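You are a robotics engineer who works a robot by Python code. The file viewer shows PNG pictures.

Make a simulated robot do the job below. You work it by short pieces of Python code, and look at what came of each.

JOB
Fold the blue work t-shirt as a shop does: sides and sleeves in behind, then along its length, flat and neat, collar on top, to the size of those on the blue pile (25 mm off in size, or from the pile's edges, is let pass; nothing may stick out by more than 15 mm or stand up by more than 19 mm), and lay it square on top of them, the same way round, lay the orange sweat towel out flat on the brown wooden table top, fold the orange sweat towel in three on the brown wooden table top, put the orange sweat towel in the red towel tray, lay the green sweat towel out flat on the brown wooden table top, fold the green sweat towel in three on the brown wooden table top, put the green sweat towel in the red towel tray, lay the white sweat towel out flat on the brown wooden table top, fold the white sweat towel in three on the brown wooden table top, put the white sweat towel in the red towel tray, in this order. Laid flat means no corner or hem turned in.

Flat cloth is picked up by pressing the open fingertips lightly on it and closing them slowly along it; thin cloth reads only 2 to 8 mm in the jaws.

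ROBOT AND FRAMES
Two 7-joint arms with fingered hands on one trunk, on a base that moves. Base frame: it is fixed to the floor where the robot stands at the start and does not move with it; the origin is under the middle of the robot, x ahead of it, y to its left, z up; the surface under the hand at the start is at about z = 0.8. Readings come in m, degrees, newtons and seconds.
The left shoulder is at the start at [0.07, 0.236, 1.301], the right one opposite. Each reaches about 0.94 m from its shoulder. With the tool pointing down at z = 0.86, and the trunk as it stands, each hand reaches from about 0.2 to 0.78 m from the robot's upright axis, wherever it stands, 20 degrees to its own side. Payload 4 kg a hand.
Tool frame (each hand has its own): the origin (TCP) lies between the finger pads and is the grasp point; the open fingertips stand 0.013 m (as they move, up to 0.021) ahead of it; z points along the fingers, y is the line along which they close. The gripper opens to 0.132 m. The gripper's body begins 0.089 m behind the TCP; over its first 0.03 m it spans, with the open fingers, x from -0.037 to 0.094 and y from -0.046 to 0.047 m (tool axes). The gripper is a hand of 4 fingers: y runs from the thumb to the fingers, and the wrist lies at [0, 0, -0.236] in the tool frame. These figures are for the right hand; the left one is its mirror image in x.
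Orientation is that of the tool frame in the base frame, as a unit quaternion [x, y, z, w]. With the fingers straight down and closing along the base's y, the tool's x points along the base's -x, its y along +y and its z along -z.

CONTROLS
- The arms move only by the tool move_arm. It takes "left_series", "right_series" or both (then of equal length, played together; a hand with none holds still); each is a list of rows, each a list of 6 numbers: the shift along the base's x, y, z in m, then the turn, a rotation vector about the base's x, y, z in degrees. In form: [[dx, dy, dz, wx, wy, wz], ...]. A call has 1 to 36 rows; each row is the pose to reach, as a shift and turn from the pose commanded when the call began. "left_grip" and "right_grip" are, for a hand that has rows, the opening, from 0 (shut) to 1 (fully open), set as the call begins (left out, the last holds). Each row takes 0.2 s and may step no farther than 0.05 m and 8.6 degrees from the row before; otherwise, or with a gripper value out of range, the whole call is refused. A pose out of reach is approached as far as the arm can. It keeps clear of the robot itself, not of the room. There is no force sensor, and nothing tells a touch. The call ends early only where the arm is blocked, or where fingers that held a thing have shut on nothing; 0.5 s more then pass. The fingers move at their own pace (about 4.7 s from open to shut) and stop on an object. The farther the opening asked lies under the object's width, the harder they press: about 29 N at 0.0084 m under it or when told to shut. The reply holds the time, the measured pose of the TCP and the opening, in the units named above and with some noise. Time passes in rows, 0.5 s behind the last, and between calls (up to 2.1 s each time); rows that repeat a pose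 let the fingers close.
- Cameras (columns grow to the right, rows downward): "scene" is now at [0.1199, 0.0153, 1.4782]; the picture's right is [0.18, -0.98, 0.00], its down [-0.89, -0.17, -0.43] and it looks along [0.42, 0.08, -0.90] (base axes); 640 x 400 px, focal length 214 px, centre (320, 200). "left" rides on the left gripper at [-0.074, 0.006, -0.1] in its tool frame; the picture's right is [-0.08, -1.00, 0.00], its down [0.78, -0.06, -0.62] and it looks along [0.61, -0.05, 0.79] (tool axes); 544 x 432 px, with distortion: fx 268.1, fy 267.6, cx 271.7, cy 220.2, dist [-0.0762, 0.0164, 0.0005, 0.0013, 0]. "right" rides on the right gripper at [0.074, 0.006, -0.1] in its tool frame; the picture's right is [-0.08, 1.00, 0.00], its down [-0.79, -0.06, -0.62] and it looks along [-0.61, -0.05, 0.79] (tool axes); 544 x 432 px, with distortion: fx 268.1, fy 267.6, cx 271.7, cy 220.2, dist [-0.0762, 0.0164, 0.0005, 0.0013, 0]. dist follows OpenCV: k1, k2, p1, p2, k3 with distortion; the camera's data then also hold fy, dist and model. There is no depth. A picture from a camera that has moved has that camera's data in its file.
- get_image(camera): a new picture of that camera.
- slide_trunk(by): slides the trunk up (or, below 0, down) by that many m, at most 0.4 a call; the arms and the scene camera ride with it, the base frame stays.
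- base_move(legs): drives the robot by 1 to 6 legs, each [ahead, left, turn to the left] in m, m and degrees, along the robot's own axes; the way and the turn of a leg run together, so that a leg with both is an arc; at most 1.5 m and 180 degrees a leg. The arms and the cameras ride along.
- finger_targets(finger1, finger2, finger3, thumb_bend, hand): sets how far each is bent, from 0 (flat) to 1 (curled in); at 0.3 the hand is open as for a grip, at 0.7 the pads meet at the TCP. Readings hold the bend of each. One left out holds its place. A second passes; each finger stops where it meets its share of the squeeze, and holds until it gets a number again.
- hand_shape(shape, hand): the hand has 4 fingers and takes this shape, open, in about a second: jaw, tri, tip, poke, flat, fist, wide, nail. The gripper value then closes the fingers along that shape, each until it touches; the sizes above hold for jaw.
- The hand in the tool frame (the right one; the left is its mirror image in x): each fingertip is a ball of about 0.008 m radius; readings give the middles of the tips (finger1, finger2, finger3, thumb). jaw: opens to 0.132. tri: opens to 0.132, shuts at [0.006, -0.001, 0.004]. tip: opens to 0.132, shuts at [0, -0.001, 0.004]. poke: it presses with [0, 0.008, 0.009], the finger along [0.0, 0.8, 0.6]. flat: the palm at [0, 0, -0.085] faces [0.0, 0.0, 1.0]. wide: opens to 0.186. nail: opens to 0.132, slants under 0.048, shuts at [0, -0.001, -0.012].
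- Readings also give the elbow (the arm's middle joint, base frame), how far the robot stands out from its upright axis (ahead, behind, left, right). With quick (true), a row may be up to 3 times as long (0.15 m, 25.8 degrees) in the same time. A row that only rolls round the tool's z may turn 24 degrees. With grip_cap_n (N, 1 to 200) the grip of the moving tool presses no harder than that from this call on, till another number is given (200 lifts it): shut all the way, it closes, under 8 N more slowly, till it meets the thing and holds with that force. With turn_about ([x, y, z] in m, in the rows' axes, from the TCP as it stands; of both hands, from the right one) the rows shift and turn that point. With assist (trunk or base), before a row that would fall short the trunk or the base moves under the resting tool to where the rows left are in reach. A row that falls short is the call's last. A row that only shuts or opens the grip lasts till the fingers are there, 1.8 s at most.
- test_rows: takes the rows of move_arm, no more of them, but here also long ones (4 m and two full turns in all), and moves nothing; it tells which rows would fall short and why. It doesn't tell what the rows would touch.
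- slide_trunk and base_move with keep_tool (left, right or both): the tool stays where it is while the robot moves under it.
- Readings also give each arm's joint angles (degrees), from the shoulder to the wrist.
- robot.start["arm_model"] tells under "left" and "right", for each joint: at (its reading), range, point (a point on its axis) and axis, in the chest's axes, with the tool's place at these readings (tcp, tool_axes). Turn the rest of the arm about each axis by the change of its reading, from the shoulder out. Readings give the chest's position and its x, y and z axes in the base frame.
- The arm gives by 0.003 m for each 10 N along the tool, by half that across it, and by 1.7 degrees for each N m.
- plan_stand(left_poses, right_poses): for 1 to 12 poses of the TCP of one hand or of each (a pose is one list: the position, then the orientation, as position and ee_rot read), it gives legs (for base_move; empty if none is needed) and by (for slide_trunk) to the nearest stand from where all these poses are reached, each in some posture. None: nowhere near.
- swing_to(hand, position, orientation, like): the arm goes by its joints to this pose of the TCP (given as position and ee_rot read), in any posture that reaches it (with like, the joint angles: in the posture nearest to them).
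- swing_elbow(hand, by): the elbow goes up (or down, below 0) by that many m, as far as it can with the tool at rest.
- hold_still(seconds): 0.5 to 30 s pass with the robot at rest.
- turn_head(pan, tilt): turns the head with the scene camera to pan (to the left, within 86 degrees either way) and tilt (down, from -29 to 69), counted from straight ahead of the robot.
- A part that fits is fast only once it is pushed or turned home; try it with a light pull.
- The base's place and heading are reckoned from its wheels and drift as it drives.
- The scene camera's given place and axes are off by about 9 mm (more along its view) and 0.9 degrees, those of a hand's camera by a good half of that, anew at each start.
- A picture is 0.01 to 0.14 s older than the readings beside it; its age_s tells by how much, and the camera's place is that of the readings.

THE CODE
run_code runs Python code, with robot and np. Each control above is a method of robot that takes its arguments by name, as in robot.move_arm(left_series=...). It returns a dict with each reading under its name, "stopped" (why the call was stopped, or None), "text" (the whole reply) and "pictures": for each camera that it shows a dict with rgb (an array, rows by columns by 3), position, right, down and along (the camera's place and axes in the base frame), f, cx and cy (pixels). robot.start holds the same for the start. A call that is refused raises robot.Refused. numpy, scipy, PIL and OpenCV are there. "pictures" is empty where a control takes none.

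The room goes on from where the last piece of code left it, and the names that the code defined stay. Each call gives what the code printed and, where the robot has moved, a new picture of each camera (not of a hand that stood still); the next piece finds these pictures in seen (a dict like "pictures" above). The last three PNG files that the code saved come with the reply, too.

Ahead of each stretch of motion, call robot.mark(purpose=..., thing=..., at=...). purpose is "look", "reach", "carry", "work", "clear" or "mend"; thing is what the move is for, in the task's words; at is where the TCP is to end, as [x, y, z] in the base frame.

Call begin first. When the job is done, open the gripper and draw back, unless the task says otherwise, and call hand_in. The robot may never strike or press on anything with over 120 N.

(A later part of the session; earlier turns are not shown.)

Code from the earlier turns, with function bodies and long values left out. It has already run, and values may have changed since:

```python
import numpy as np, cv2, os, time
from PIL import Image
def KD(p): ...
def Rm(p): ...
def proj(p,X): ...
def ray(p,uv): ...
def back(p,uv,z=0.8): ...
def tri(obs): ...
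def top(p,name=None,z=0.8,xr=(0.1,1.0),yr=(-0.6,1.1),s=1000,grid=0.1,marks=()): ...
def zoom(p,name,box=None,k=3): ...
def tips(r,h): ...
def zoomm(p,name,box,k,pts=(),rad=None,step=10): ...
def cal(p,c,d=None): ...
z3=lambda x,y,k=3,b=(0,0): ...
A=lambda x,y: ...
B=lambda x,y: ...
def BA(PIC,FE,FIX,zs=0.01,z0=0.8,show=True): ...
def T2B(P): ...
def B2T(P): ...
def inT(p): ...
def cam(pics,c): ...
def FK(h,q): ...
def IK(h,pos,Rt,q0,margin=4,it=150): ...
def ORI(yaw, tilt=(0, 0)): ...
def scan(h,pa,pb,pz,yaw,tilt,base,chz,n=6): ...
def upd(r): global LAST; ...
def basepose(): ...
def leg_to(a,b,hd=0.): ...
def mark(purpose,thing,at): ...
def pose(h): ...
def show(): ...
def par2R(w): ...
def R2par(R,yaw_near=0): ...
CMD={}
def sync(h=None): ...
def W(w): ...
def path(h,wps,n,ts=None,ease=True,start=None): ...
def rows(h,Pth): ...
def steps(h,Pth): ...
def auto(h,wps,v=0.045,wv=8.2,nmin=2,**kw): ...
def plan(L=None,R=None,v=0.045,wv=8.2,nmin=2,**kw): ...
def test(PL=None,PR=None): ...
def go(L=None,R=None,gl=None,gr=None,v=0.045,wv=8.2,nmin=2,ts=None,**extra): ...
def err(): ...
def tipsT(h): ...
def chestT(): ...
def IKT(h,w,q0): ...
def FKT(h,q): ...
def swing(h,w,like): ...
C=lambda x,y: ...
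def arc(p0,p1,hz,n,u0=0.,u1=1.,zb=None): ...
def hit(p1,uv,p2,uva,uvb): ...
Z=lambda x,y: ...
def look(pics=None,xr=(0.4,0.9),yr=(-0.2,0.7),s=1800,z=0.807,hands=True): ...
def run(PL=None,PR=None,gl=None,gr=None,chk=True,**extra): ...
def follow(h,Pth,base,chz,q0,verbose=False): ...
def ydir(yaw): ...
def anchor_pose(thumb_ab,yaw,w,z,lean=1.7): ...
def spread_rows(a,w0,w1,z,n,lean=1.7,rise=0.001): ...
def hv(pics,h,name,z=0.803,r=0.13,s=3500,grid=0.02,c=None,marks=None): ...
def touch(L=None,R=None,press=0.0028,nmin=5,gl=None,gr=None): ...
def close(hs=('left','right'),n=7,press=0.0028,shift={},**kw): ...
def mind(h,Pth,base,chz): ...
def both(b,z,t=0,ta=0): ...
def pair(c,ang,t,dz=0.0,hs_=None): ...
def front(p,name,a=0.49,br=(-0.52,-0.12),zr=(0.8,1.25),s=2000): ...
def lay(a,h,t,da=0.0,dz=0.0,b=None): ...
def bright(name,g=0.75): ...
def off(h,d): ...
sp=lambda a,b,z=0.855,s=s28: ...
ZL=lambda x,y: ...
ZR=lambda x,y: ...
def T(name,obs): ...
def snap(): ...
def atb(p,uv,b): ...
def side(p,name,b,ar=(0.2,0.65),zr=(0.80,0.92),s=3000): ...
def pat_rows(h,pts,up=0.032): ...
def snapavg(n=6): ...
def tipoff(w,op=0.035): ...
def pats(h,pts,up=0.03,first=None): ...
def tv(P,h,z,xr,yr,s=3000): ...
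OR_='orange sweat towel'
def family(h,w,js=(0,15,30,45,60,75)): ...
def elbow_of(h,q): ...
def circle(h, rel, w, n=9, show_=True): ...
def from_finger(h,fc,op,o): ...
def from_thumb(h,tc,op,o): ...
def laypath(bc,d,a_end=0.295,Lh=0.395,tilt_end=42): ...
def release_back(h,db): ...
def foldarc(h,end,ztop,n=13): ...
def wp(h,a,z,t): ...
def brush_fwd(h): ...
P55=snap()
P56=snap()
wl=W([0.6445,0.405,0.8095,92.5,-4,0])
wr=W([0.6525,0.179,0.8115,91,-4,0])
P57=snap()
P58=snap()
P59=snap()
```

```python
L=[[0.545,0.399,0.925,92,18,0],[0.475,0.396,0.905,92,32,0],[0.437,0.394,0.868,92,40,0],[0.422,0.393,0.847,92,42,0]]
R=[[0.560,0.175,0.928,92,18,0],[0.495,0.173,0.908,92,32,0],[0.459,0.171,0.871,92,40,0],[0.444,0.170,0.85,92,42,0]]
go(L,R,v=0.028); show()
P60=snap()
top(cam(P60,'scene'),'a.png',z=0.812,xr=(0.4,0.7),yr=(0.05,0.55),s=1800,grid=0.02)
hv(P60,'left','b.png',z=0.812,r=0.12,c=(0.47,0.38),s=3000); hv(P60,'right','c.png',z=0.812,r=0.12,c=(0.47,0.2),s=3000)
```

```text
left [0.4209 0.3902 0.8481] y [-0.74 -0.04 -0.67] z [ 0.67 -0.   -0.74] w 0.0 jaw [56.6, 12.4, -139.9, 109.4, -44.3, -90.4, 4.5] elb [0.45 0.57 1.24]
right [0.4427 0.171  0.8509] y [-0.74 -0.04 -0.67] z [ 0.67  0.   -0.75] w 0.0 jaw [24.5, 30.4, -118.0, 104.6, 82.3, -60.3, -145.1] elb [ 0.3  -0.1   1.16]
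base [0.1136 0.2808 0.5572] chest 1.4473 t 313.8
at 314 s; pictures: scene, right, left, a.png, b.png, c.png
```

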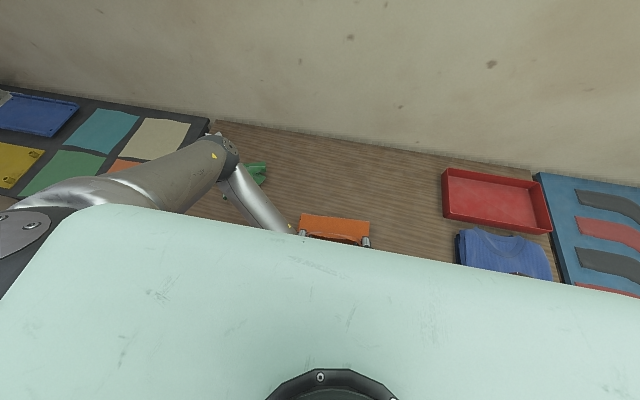

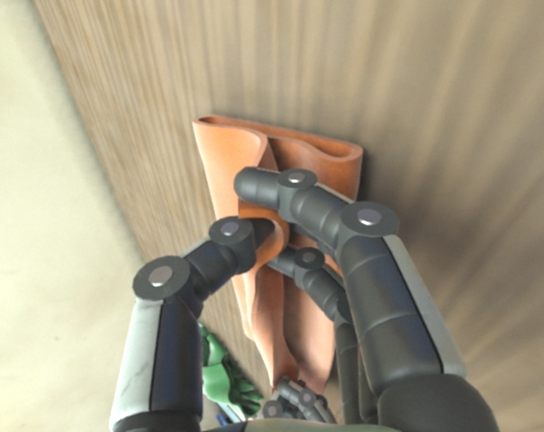

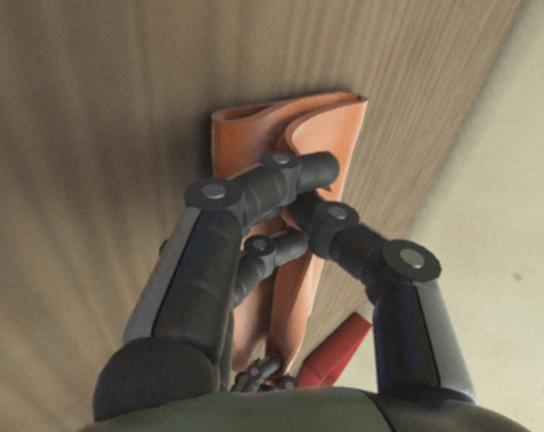

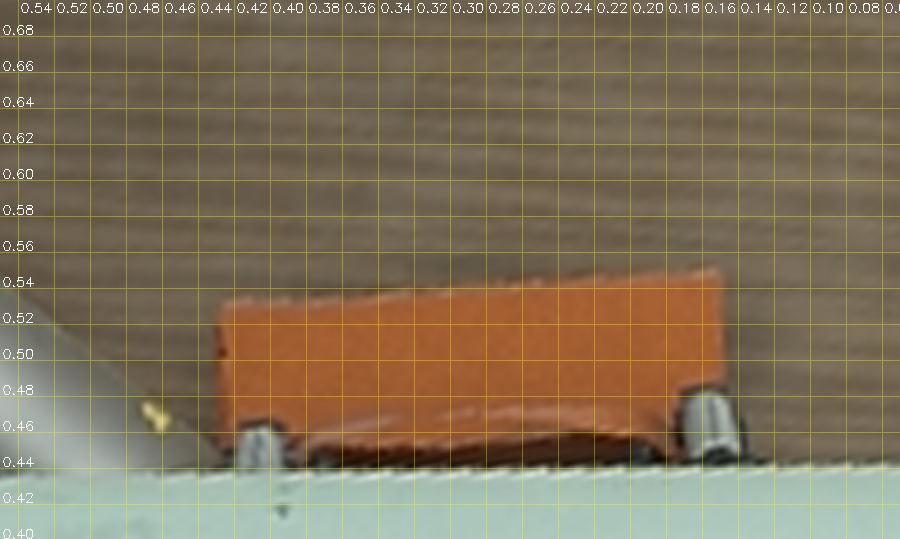

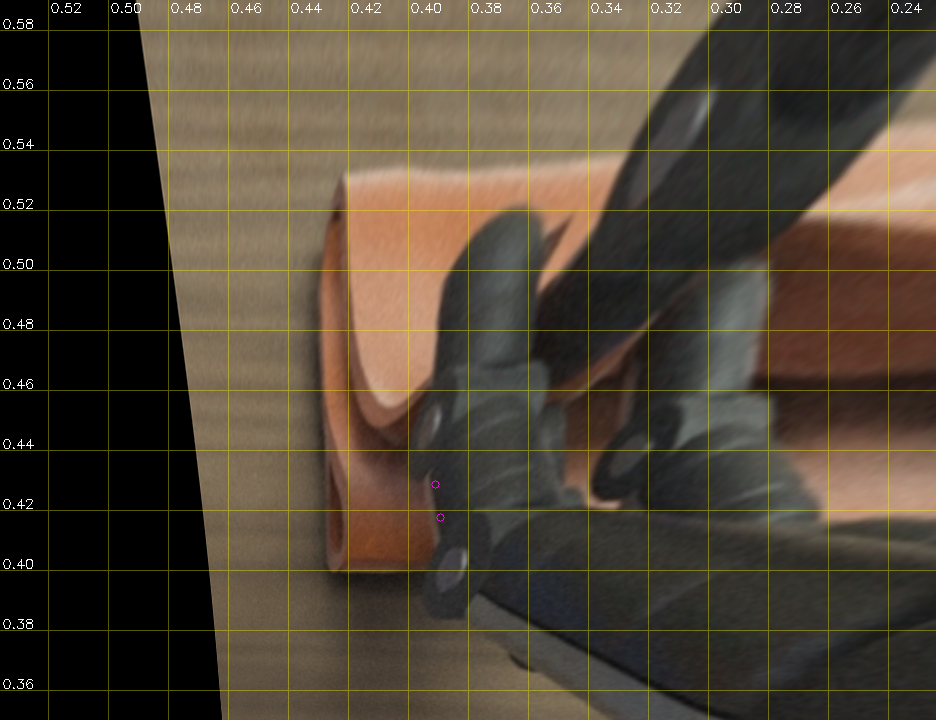

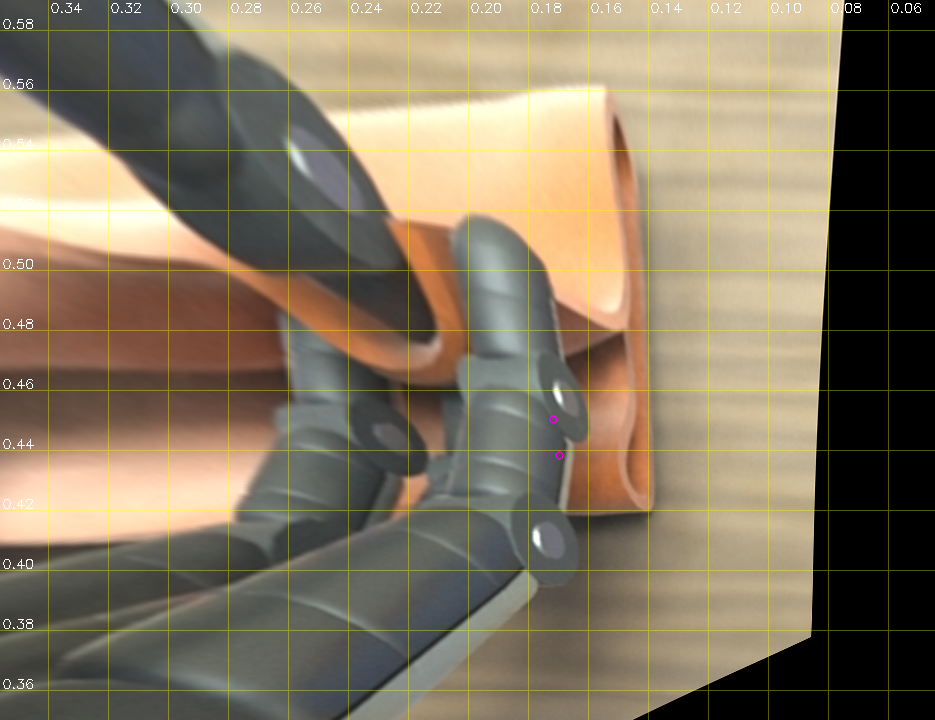

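```python
mark('clear',OR_,[0.41,0.19,0.89])
def release_back2(h,end,back=0.052):
    c=CMD[h].copy()
    P=[c+W([0.003,0,0.001]),c+W([0.005,0,0.002]),c+W([0.004,0,0.003]),c+W([-0.004,0,0.003]),c+W([-0.02,0,0.003]),c+W([-0.037,0,0.003]),c+W([-back,0,0.007,0,-3])]
    Q=path(h,[c+W([-back-0.004,0,0.03,0,-16]),end],6,start=P[-1])
    return np.r_[P,Q]
PL=release_back2('left',[0.405,0.375,0.89,93,11,0]); PR=release_back2('right',[0.418,0.19,0.893,93,11,0])
print(steps('left',PL),steps('right',PR))
run(PL,PR,gl=0.044,gr=0.044); show()
P61=snapavg(2)
hv(P61,'left','a.png',z=0.817,r=0.11,c=(0.46,0.37),s=3500); hv(P61,'right','b.png',z=0.817,r=0.11,c=(0.46,0.2),s=3500)
```

```text
(np.float64(0.01788352610866282), np.float64(5.602501180850475)) (np.float64(0.01699999999999996), np.float64(5.602501180850475))
left [0.404  0.3751 0.8904] y [-0.98 -0.05 -0.19] z [ 0.19  0.   -0.98] w 0.0444 jaw [-14.0, 14.7, -27.2, 118.7, -67.6, -89.4, -79.2] elb [0.12 0.59 1.11]
right [0.4175 0.1896 0.8932] y [-0.98 -0.06 -0.19] z [ 0.19  0.   -0.98] w 0.0451 jaw [-5.7, 27.1, -59.0, 120.3, 43.8, -88.2, -164.0] elb [ 0.17 -0.09  1.13]
base [0.1136 0.2809 0.5572] chest 1.4476 t 317.5
at 317 s; pictures: scene, right, left, a.png, b.png
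```

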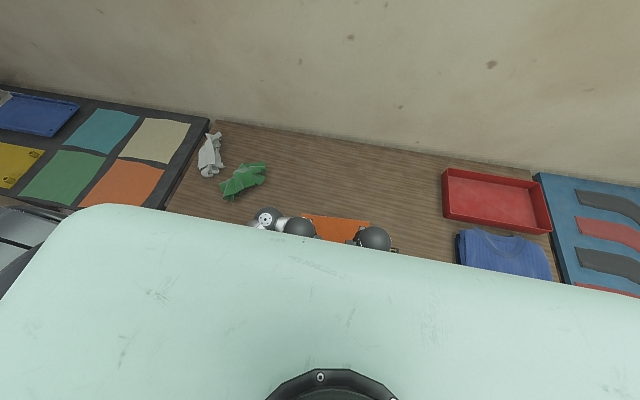

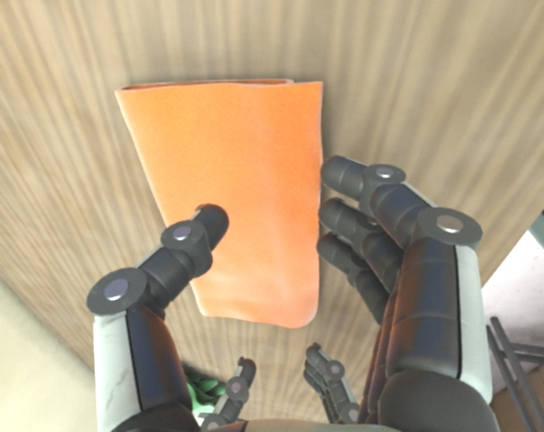

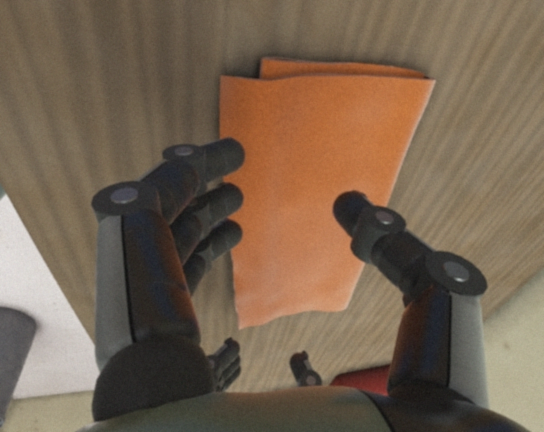

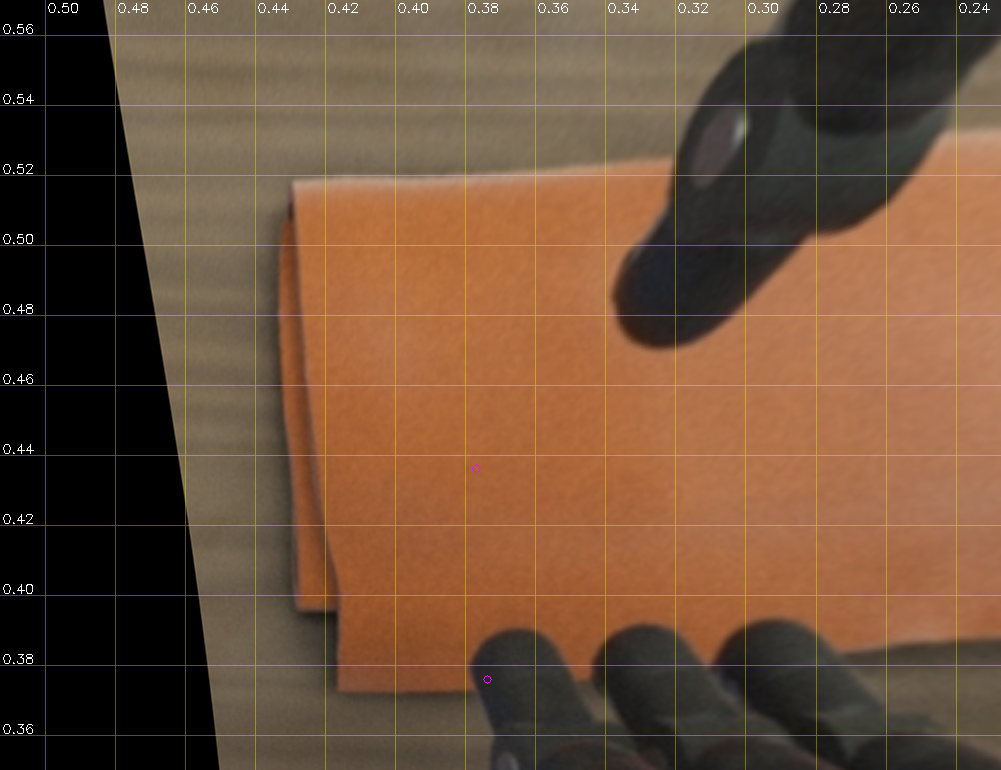

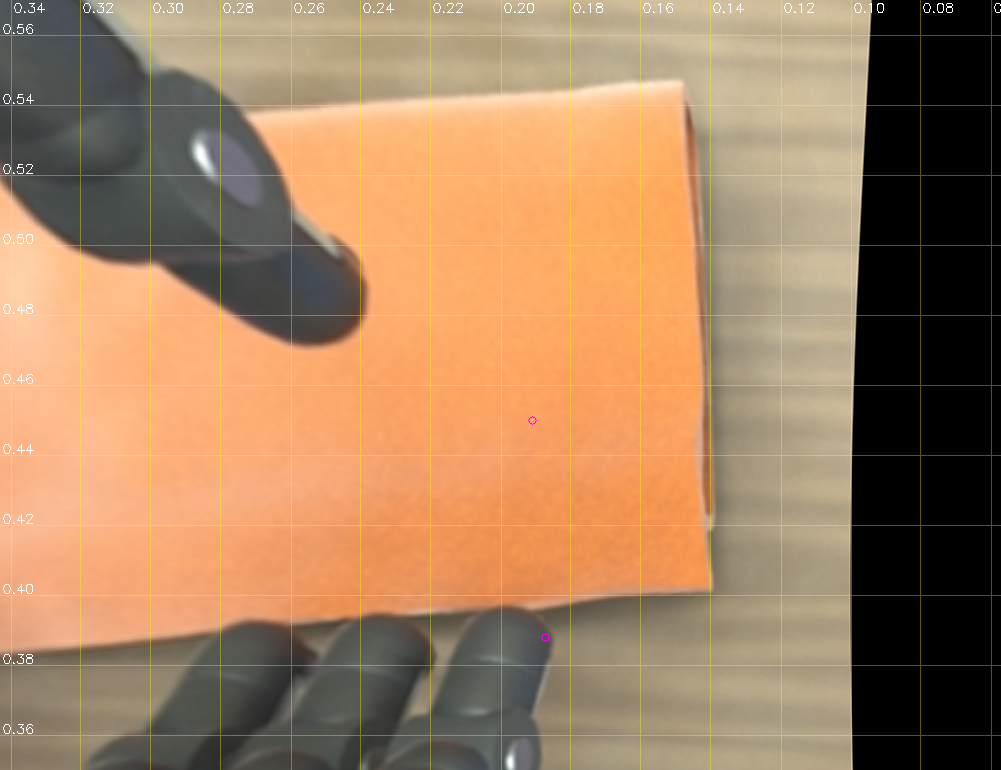

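```python
pl,pr=cam(P61,'left'),cam(P61,'right')
zoom(P61['left'],'a.png',(200,40,450,130),6); zoom(P61['right'],'b.png',(100,60,350,130),6)
Image.fromarray(np.vstack([np.array(Image.fromarray(P61['left']['rgb'][290:350,210:370]).resize((1280,480),Image.BICUBIC)),np.array(Image.fromarray(P61['right']['rgb'][285:345,180:340]).resize((1280,480),Image.BICUBIC))])).save('c.png')
T('hemR',[(pr,(322.5,82)),(pl,(240,329))]); T('hemL',[(pl,(221,75)),(pr,(312,319))])
print(pl['position'],pr['position'])
```

```text
hemR [0.4    0.1391 0.8215] [[1.7, -0.1], [0.8, -0.1]]
hemL [0.3793 0.4137 0.7986] [[8.5, 0.3], [4.4, 0.5]]
[0.36616271 0.447569   0.99140661] [0.3957122  0.1090354  0.99181295]
at 317 s; pictures: a.png, b.png, c.png
```

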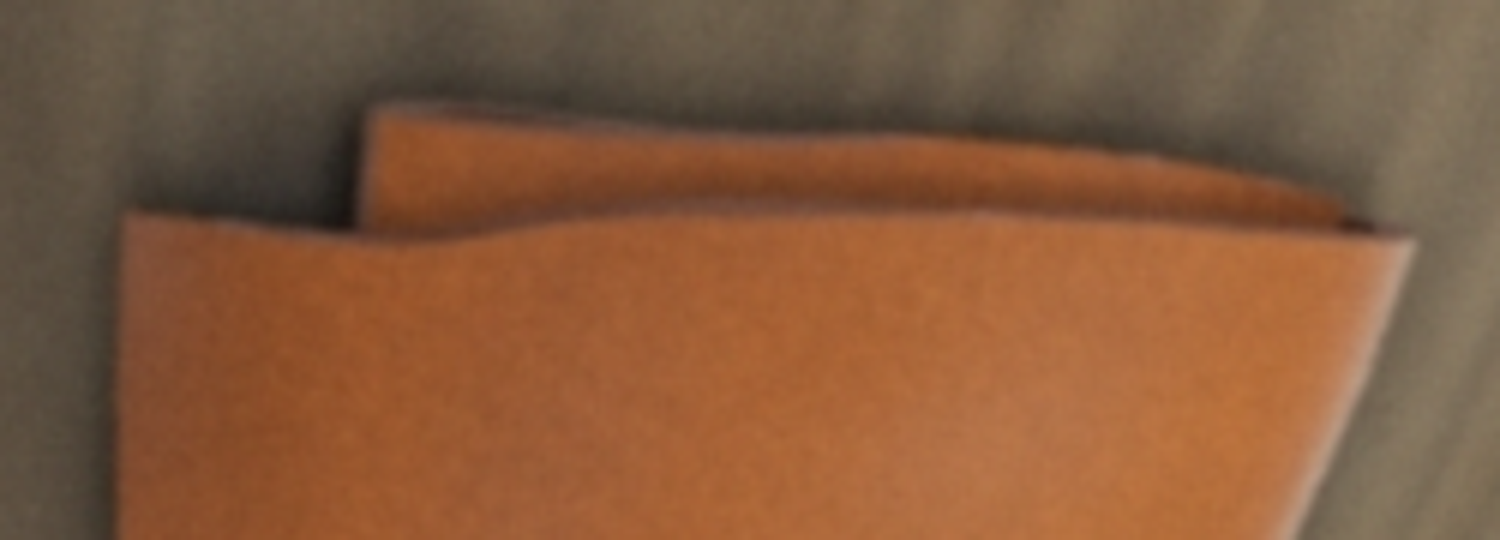

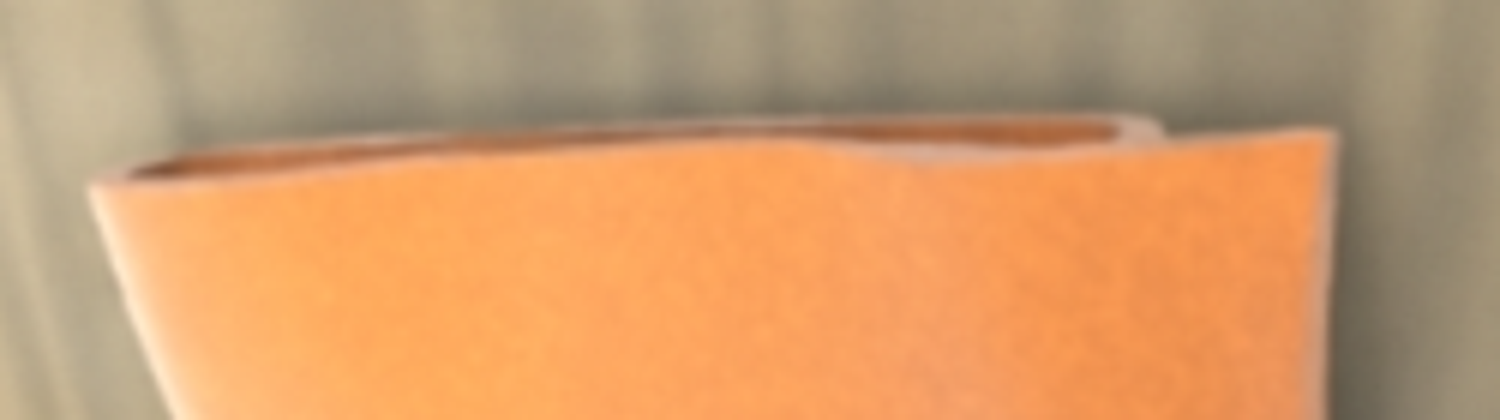

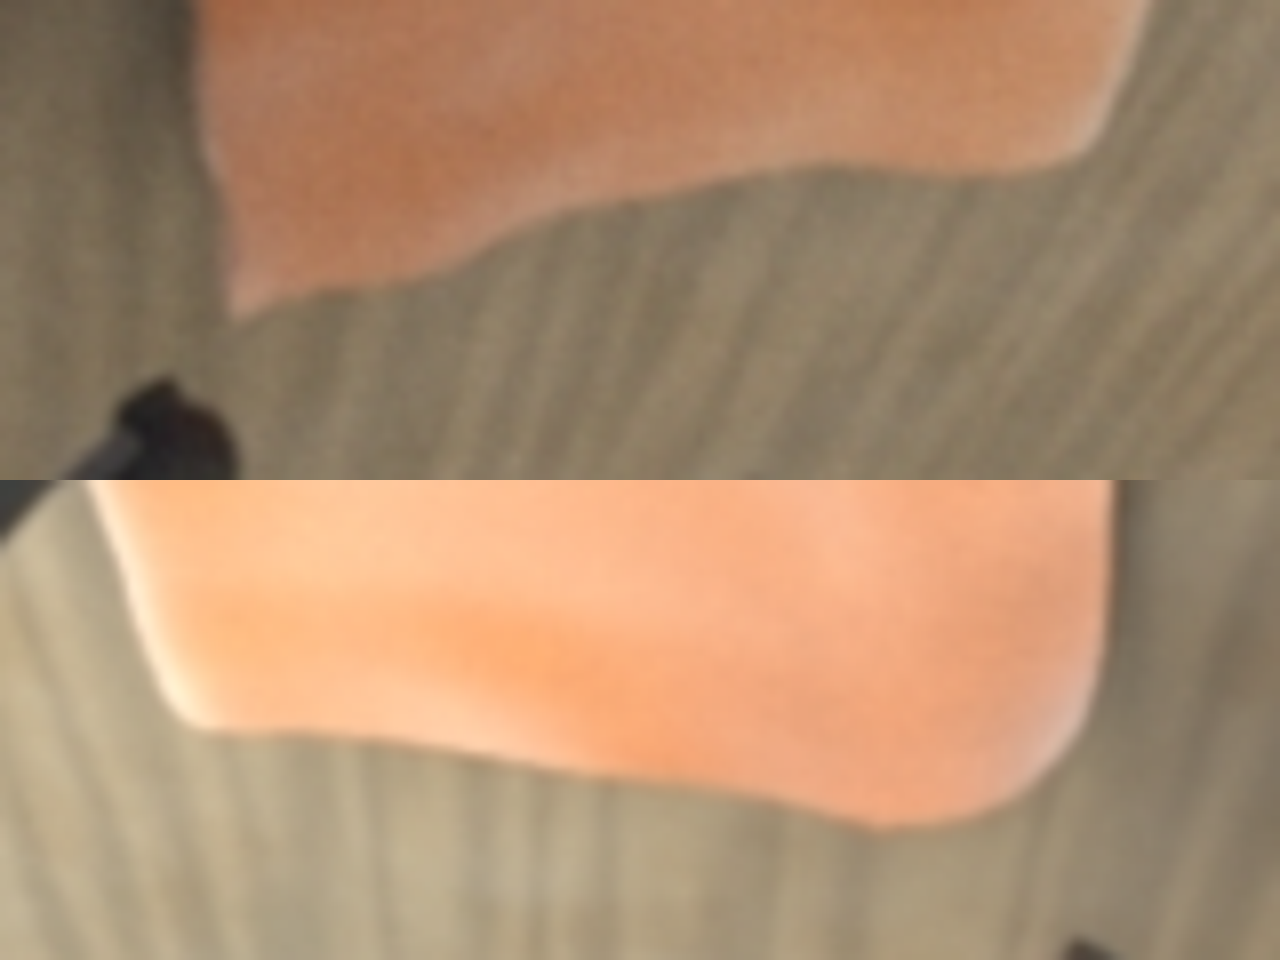

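```python
mark('mend',OR_,[0.42,0.19,0.82])
zoff={'left':-0.004,'right':0.0}   # reading offset of each arm against the table
o=[95,11,0]
wl=from_finger('left',[0.362,0.374,0.8105+zoff['left']],0.052,o); wr=from_finger('right',[0.3855,0.188,0.8105],0.052,o)
go([wl+W([0,0,0.025]),wl],[wr+W([0,0,0.025]),wr],gl=0.052,gr=0.052,nmin=5,ts=[0.55,1]); err()
P62=snap()
def both(P,name,box=(130,60,420,432),k=2.6):
    x0,y0,x1,y1=box; im=np.hstack([P[h]['rgb'][y0:y1,x0:x1] for h in('left','right')])
    Image.fromarray(im).resize((int(im.shape[1]*k),int(im.shape[0]*k)),Image.BICUBIC).save(name)
both(P62,'a.png')
```

```text
left meas-cmd mm [-0.9 -0.4  0.9] deg [ 0.2 -0.2  0. ] w 0.0514 bend [0.54, 0.54, 0.54, 0.54]
right meas-cmd mm [-1.  -0.1  1. ] deg [-0.  -0.1  0.1] w 0.0522 bend [0.54, 0.54, 0.55, 0.54]
at 319 s; pictures: scene, right, left, a.png
```

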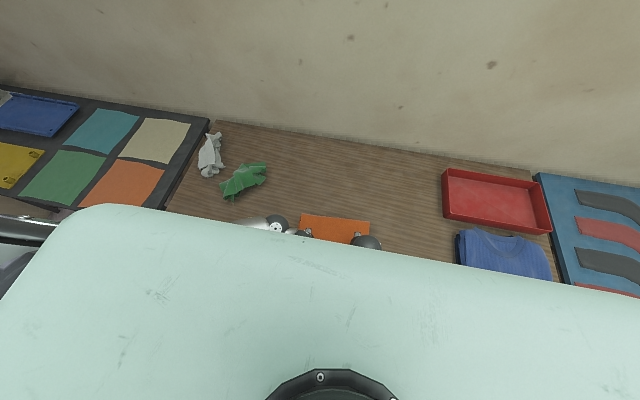

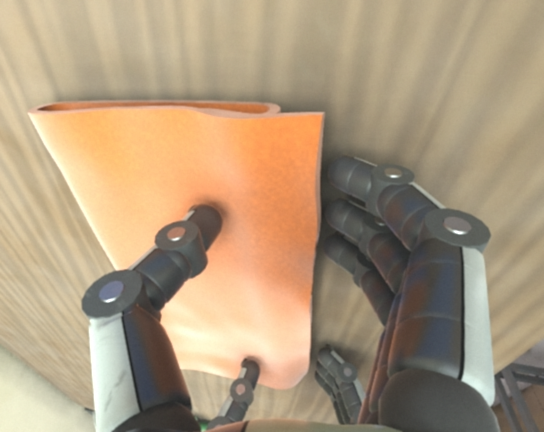

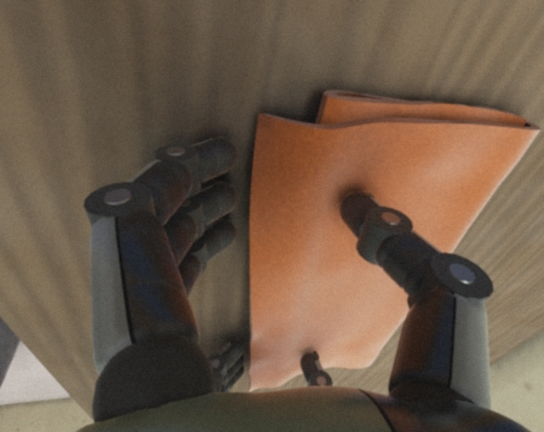

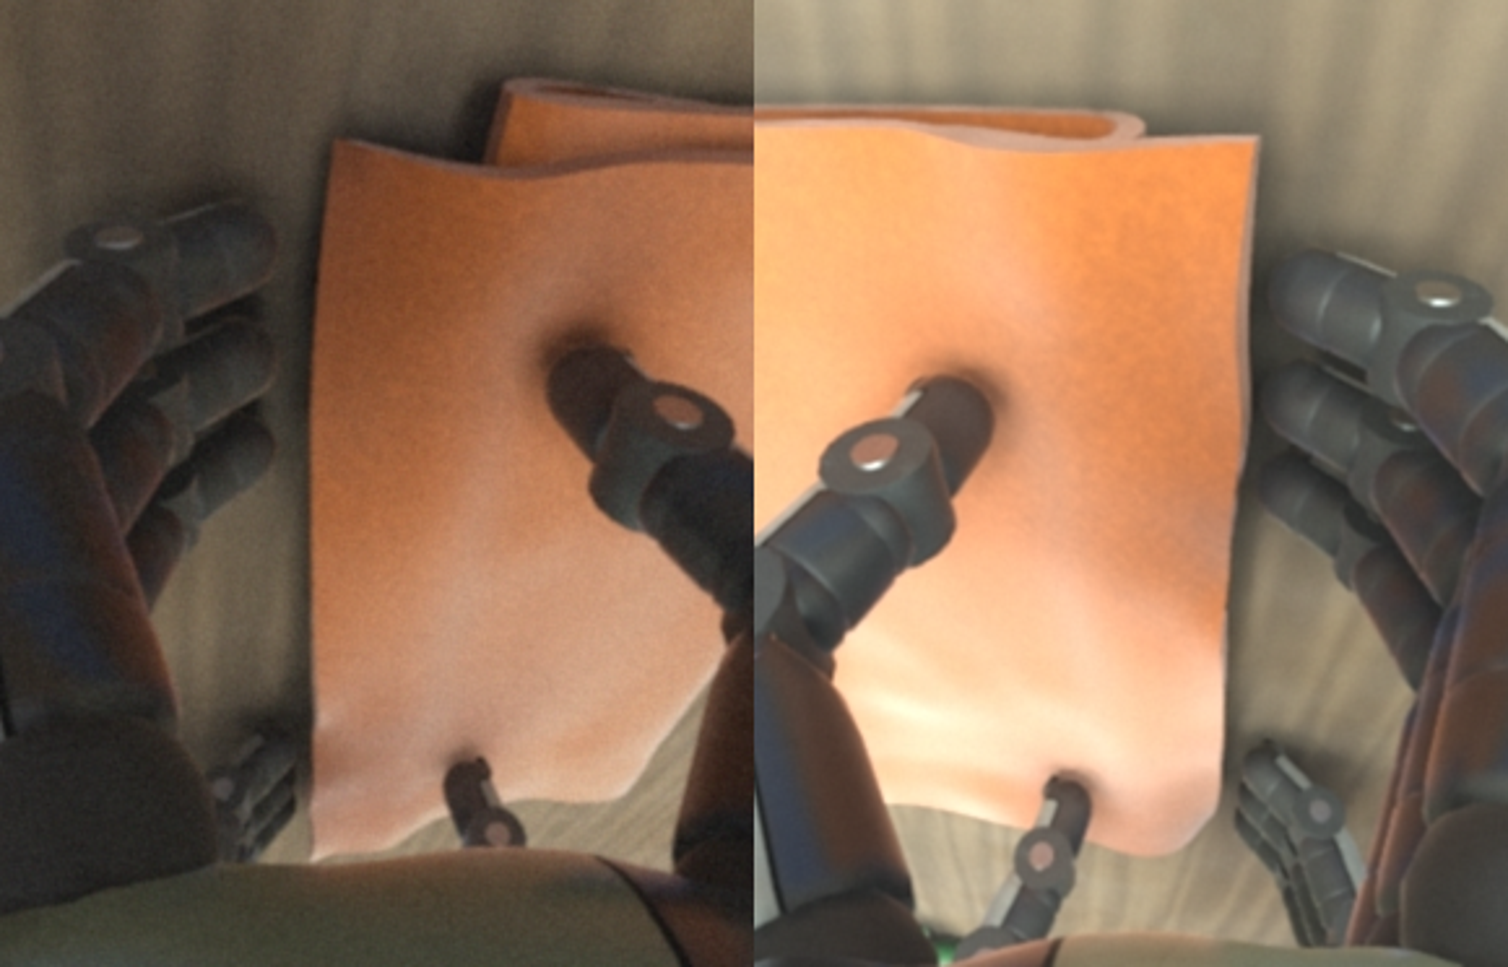

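```python
def slide_in(h,o0,o1,n=5):
    t=CMD[h][:3]+par2R(CMD[h]).apply([0,-0.010-o0/2,0.004]); f=CMD[h][:3]+par2R(CMD[h]).apply([0,0.008+o0/2,0.005]); dz=t[2]-f[2]
    P=[]
    for k in range(n):
        op=max(o0-0.0056*(k+1),o1); tl=np.degrees(np.arcsin((dz-0.001)/(op+0.018)))
        P.append(from_thumb(h,t,op,[CMD[h][3],tl,0]))
    return np.array(P)
run(slide_in('left',0.052,0.027),slide_in('right',0.052,0.029),gl=0.027,gr=0.029); err()
P63=snap(); both(P63,'a.png'); print(np.round(tipsT('left'),3),np.round(tipsT('right'),3))
```

```text
left meas-cmd mm [-0.9  0.   0.9] deg [-0.1  0.1  0.1] w 0.014 bend [0.67, 0.67, 0.67, 0.66]
right meas-cmd mm [-1.  -0.6  0.8] deg [ 0. -0. -0.] w 0.0171 bend [0.65, 0.65, 0.65, 0.65]
[[0.392 0.4   0.809]
 [0.395 0.377 0.809]
 [0.397 0.354 0.811]
 [0.42  0.379 0.821]] [[0.416 0.167 0.814]
 [0.414 0.19  0.813]
 [0.412 0.212 0.812]
 [0.443 0.192 0.826]]
at 322 s; pictures: scene, right, left, a.png
```

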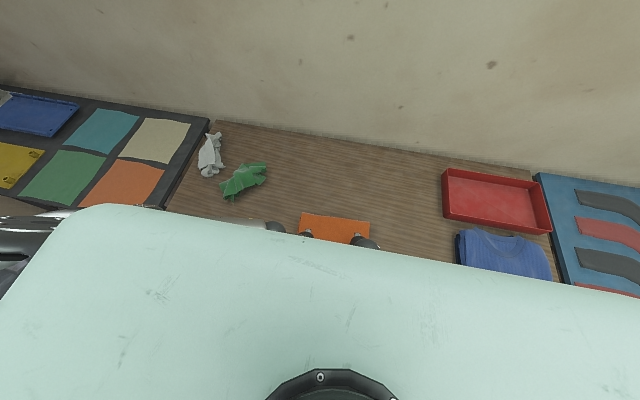

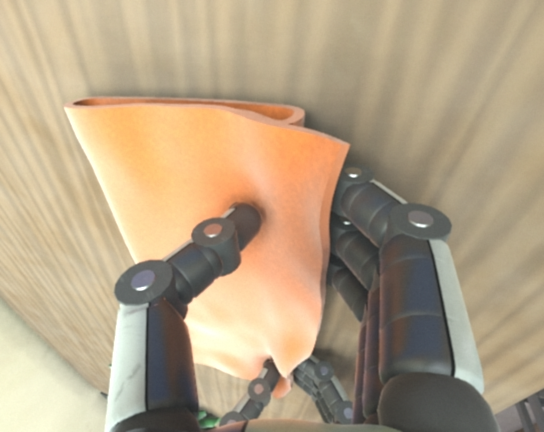

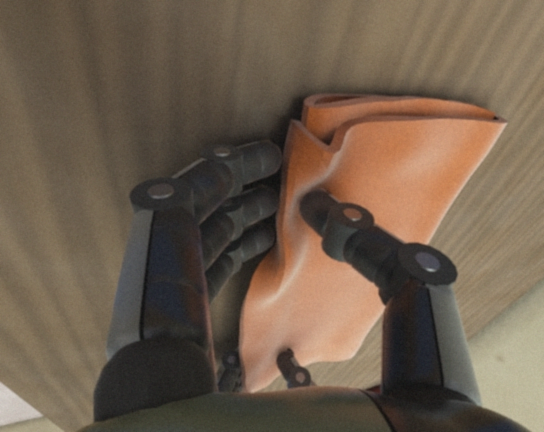

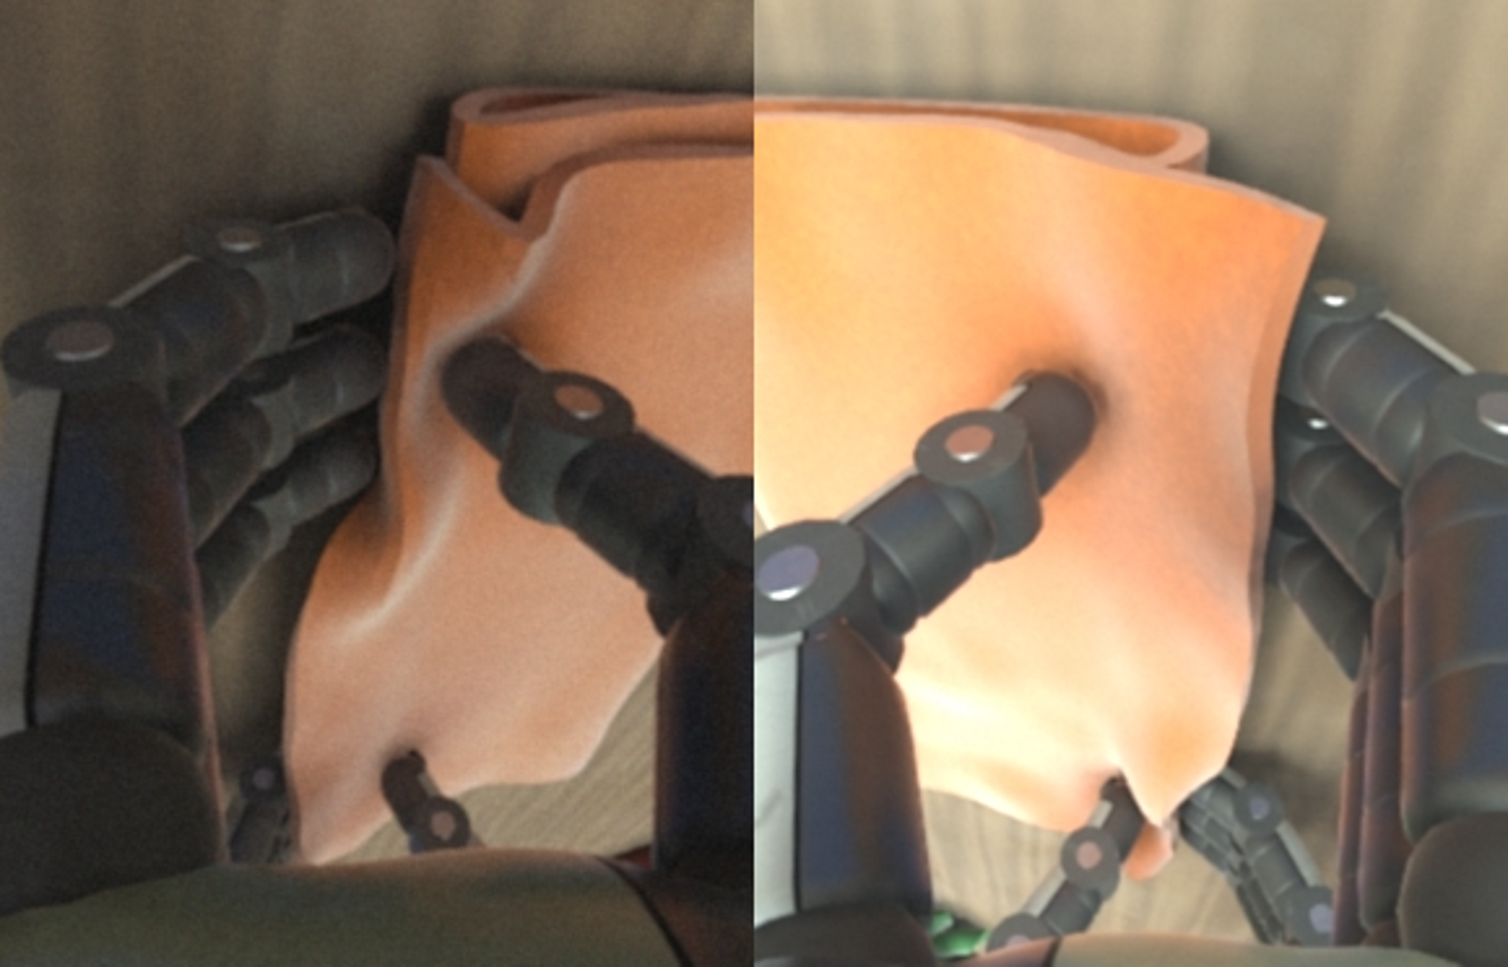

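```python
show()
def fpath(h,f0,f1,o0,o1,t0,t1,n):
    P=[]
    for k in range(1,n+1):
        u=k/n; op=o0+np.sign(o1-o0)*min(abs(o1-o0),0.0056*k)
        P.append(from_finger(h,np.array(f0)*(1-u)+np.array(f1)*u,op,[CMD[h][3],t0+(t1-t0)*u,0]))
    return np.array(P)
fl=tipsT('left')[1]; fr=tipsT('right')[1]; print(fl,fr)
PL=fpath('left',[0.393,0.377,0.8085],[0.393,0.377,0.811],0.016,0.03,CMD['left'][4],38,4)
PR=fpath('right',[0.413,0.19,0.813],[0.416,0.19,0.838],0.018,0.03,CMD['right'][4],36,4)
run(PL,PR,gl=0.03,gr=0.03); err()
P64=snap(); both(P64,'a.png',box=(100,40,460,432),k=2.2)
```

```text
left [0.4058 0.3781 0.8186] y [-0.95 -0.09 -0.29] z [ 0.29 -0.   -0.96] w 0.014 jaw [22.0, 37.5, -86.8, 109.9, -21.5, -71.3, -67.3] elb [0.29 0.71 1.18]
right [0.4283 0.1914 0.8225] y [-0.96 -0.09 -0.28] z [ 0.28  0.   -0.96] w 0.0171 jaw [-8.7, 26.8, -55.8, 108.8, 23.4, -71.9, -147.4] elb [ 0.15 -0.09  1.13]
base [0.1136 0.2809 0.5572] chest 1.4483 t 321.3
[0.39487406 0.37697769 0.80929945] [0.41415632 0.18978871 0.81332845]
left meas-cmd mm [ 0.9 -1.   0.8] deg [ 0.1 -0.2 -0.1] w 0.0297 bend [0.61, 0.61, 0.61, 0.61]
right meas-cmd mm [-0.6 -1.2  1.3] deg [ 0.  -0.2 -0. ] w 0.0311 bend [0.61, 0.61, 0.61, 0.6]
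at 323 s; pictures: scene, right, left, a.png
```

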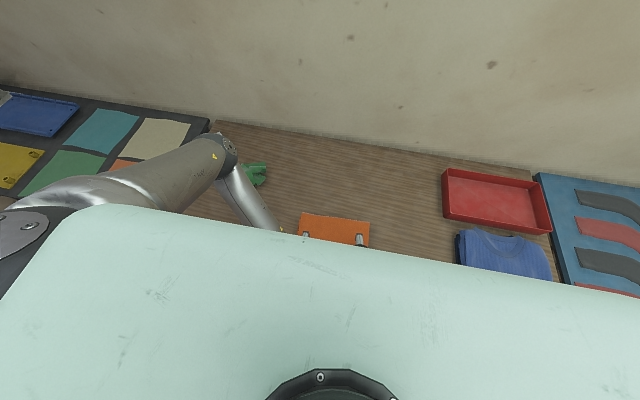

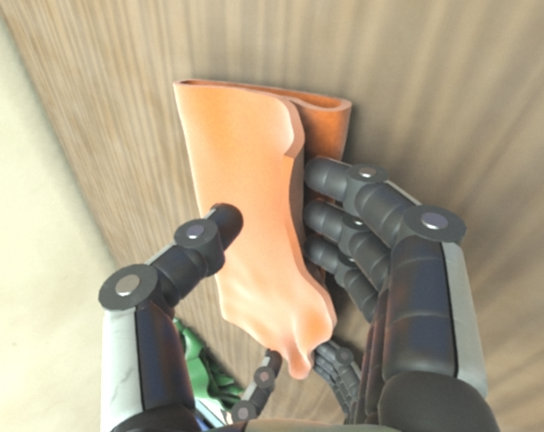

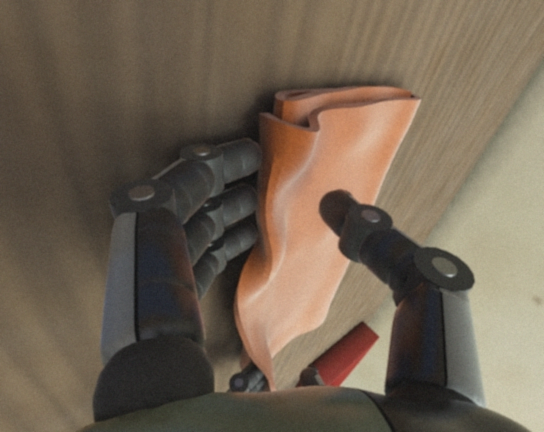

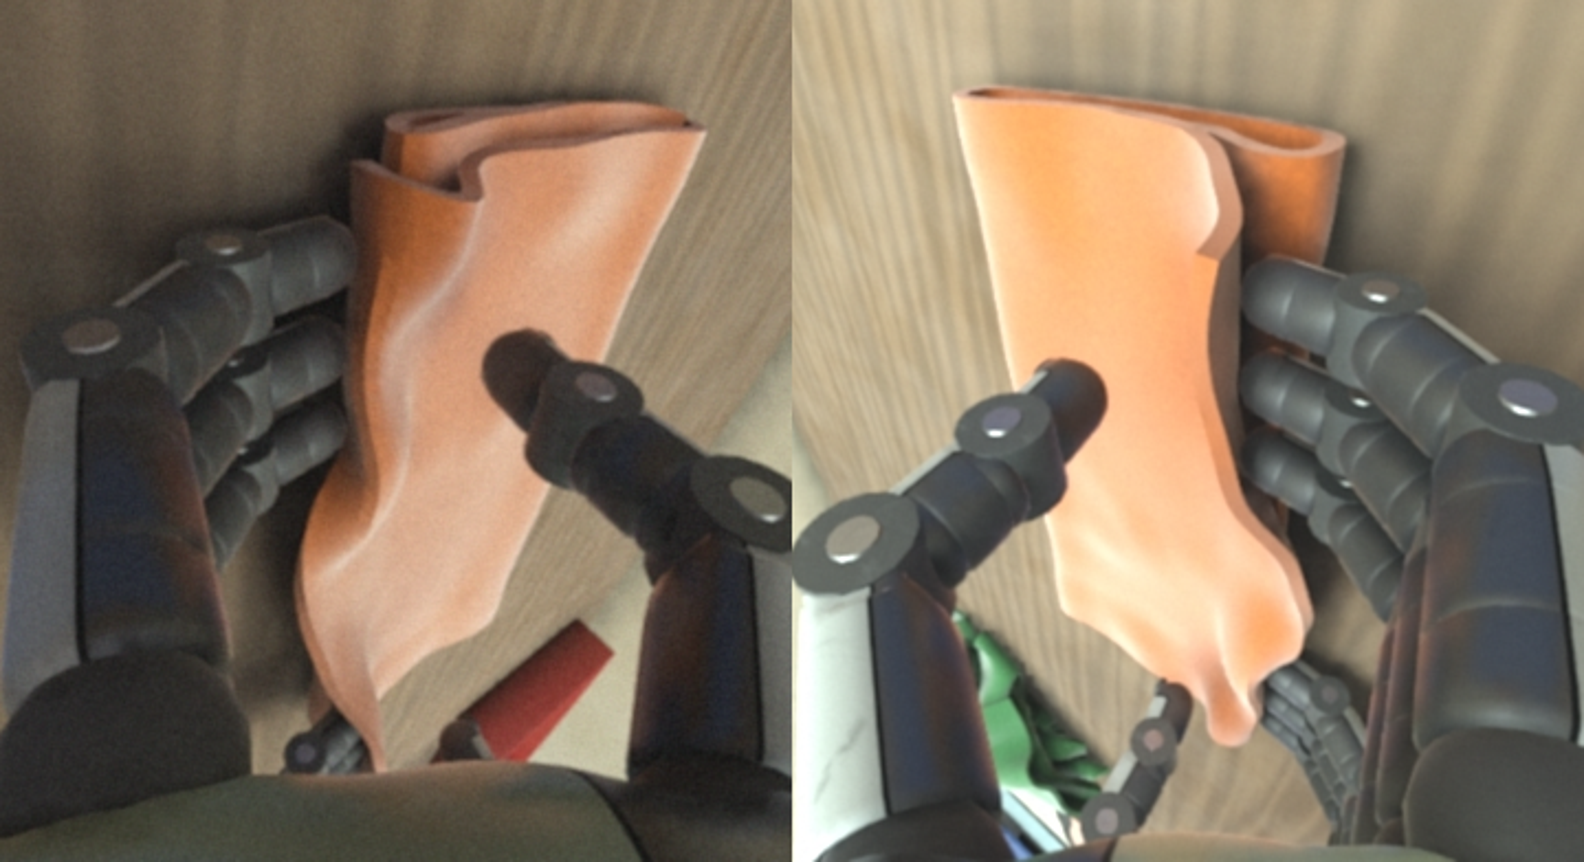

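```python
PR=fpath('right',[0.416,0.19,0.838],[0.418,0.19,0.840],0.03,0.0,36,36,6)
PR=np.r_[PR,fpath('right',[0.418,0.19,0.840],[0.425,0.185,0.875],0.0,0.0,36,36,4)]
PL=fpath('left',[0.393,0.377,0.811],[0.360,0.377,0.811],0.03,0.03,38,38,4); PL=np.r_[PL,[PL[-1]]*6]
run(PL,PR,gr=0); err()
P65=snap(); both(P65,'a.png',box=(100,40,460,432),k=2.2)
```

```text
left meas-cmd mm [-0.5 -0.9  0.6] deg [ 0.1 -0.1  0. ] w 0.0297 bend [0.61, 0.61, 0.61, 0.61]
right meas-cmd mm [-1.1 -0.9  1.2] deg [ 0.1 -0.1  0.1] w 0.0 bend [0.79, 0.67, 0.79, 0.7]
at 326 s; pictures: scene, right, left, a.png
```

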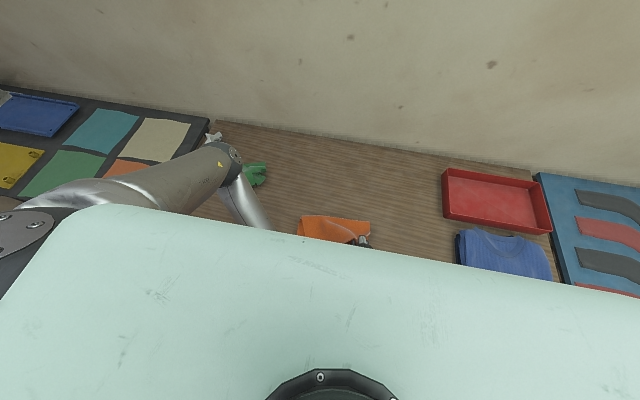

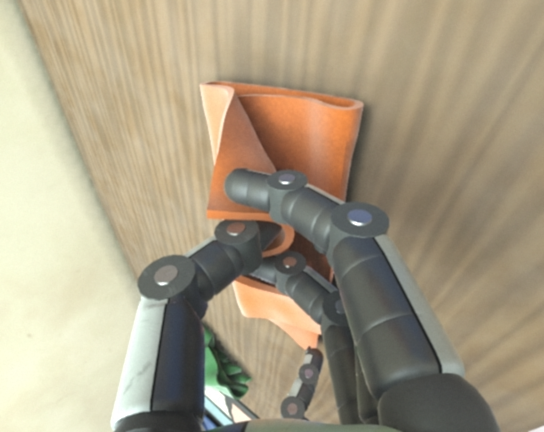

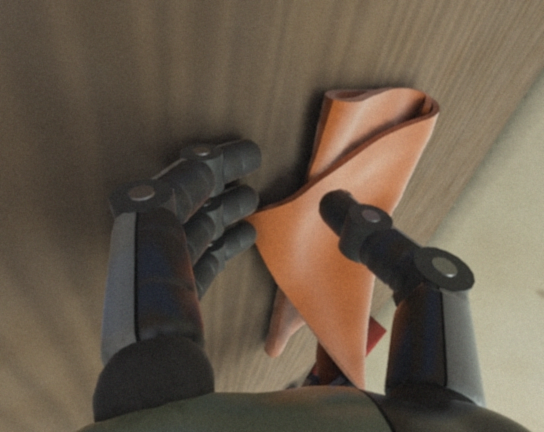

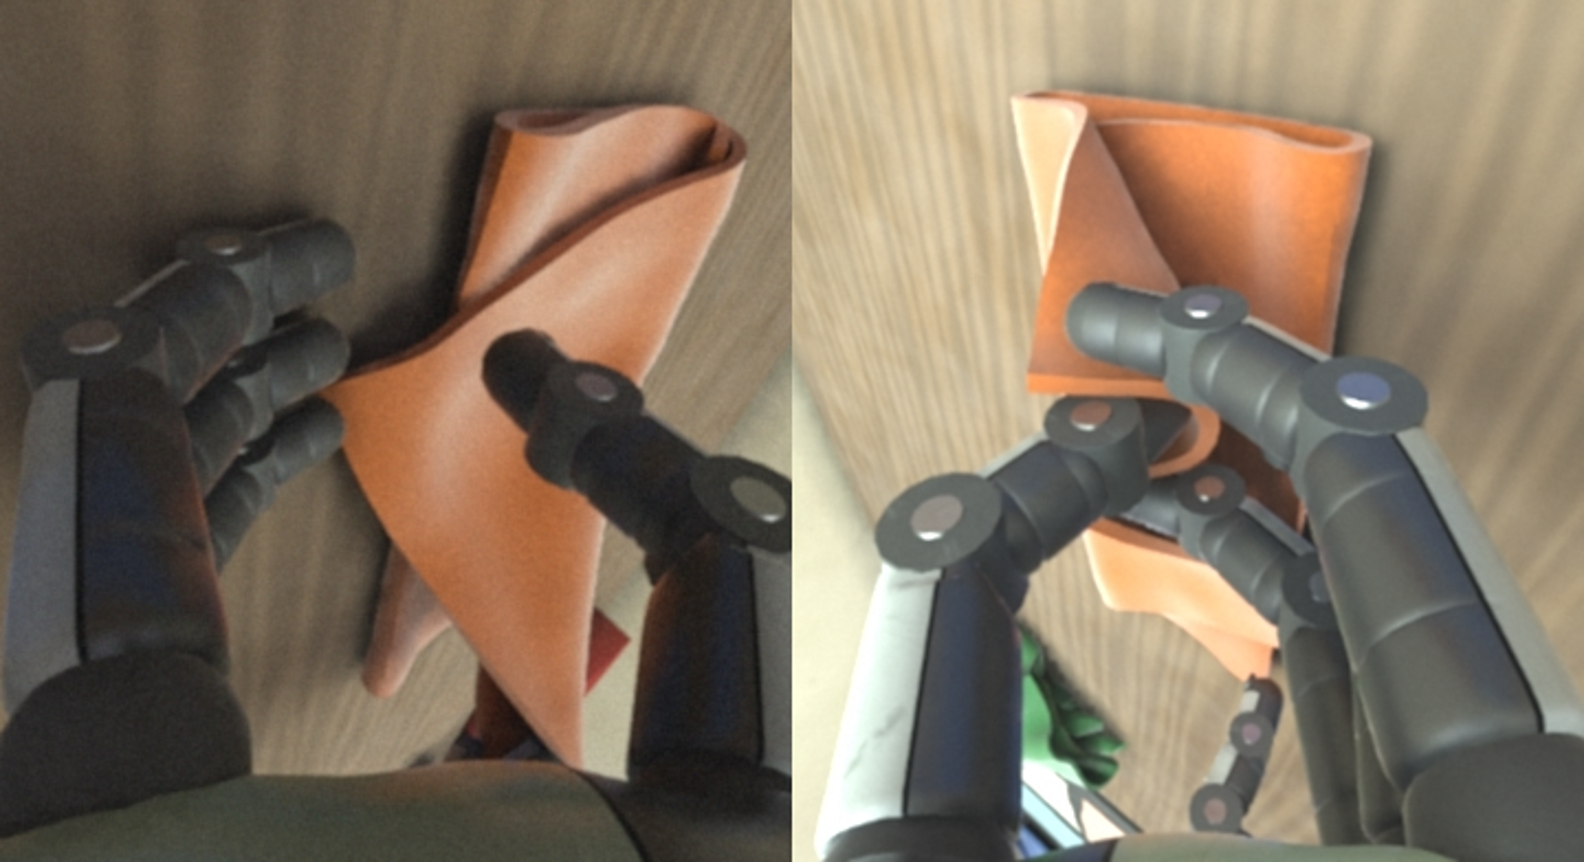

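```python
hv(P65,'left','a.png',z=0.808,r=0.11,c=(0.43,0.35),s=3500,marks=tipsT('left')); bright('a.png')
top(cam(P65,'scene'),'b.png',z=0.815,xr=(0.42,0.6),yr=(0.1,0.5),s=2500,grid=0.02)
zoom(P65['right'],'c.png',(210,250,370,432),6)
pl=cam(P65,'left'); print(pl['position'],np.round(tipsT('right'),3)); print(back(pl,[(247,217)],0.805),back(pl,[(247,217)],0.81))
```

```text
[0.2925883  0.44988234 0.90050974] [[0.438 0.164 0.895]
 [0.423 0.184 0.871]
 [0.435 0.208 0.893]
 [0.432 0.185 0.886]]
[[0.3684736 0.3555132 0.805    ]] [[0.36450095 0.36045348 0.81      ]]
at 326 s; pictures: a.png, b.png, c.png
```

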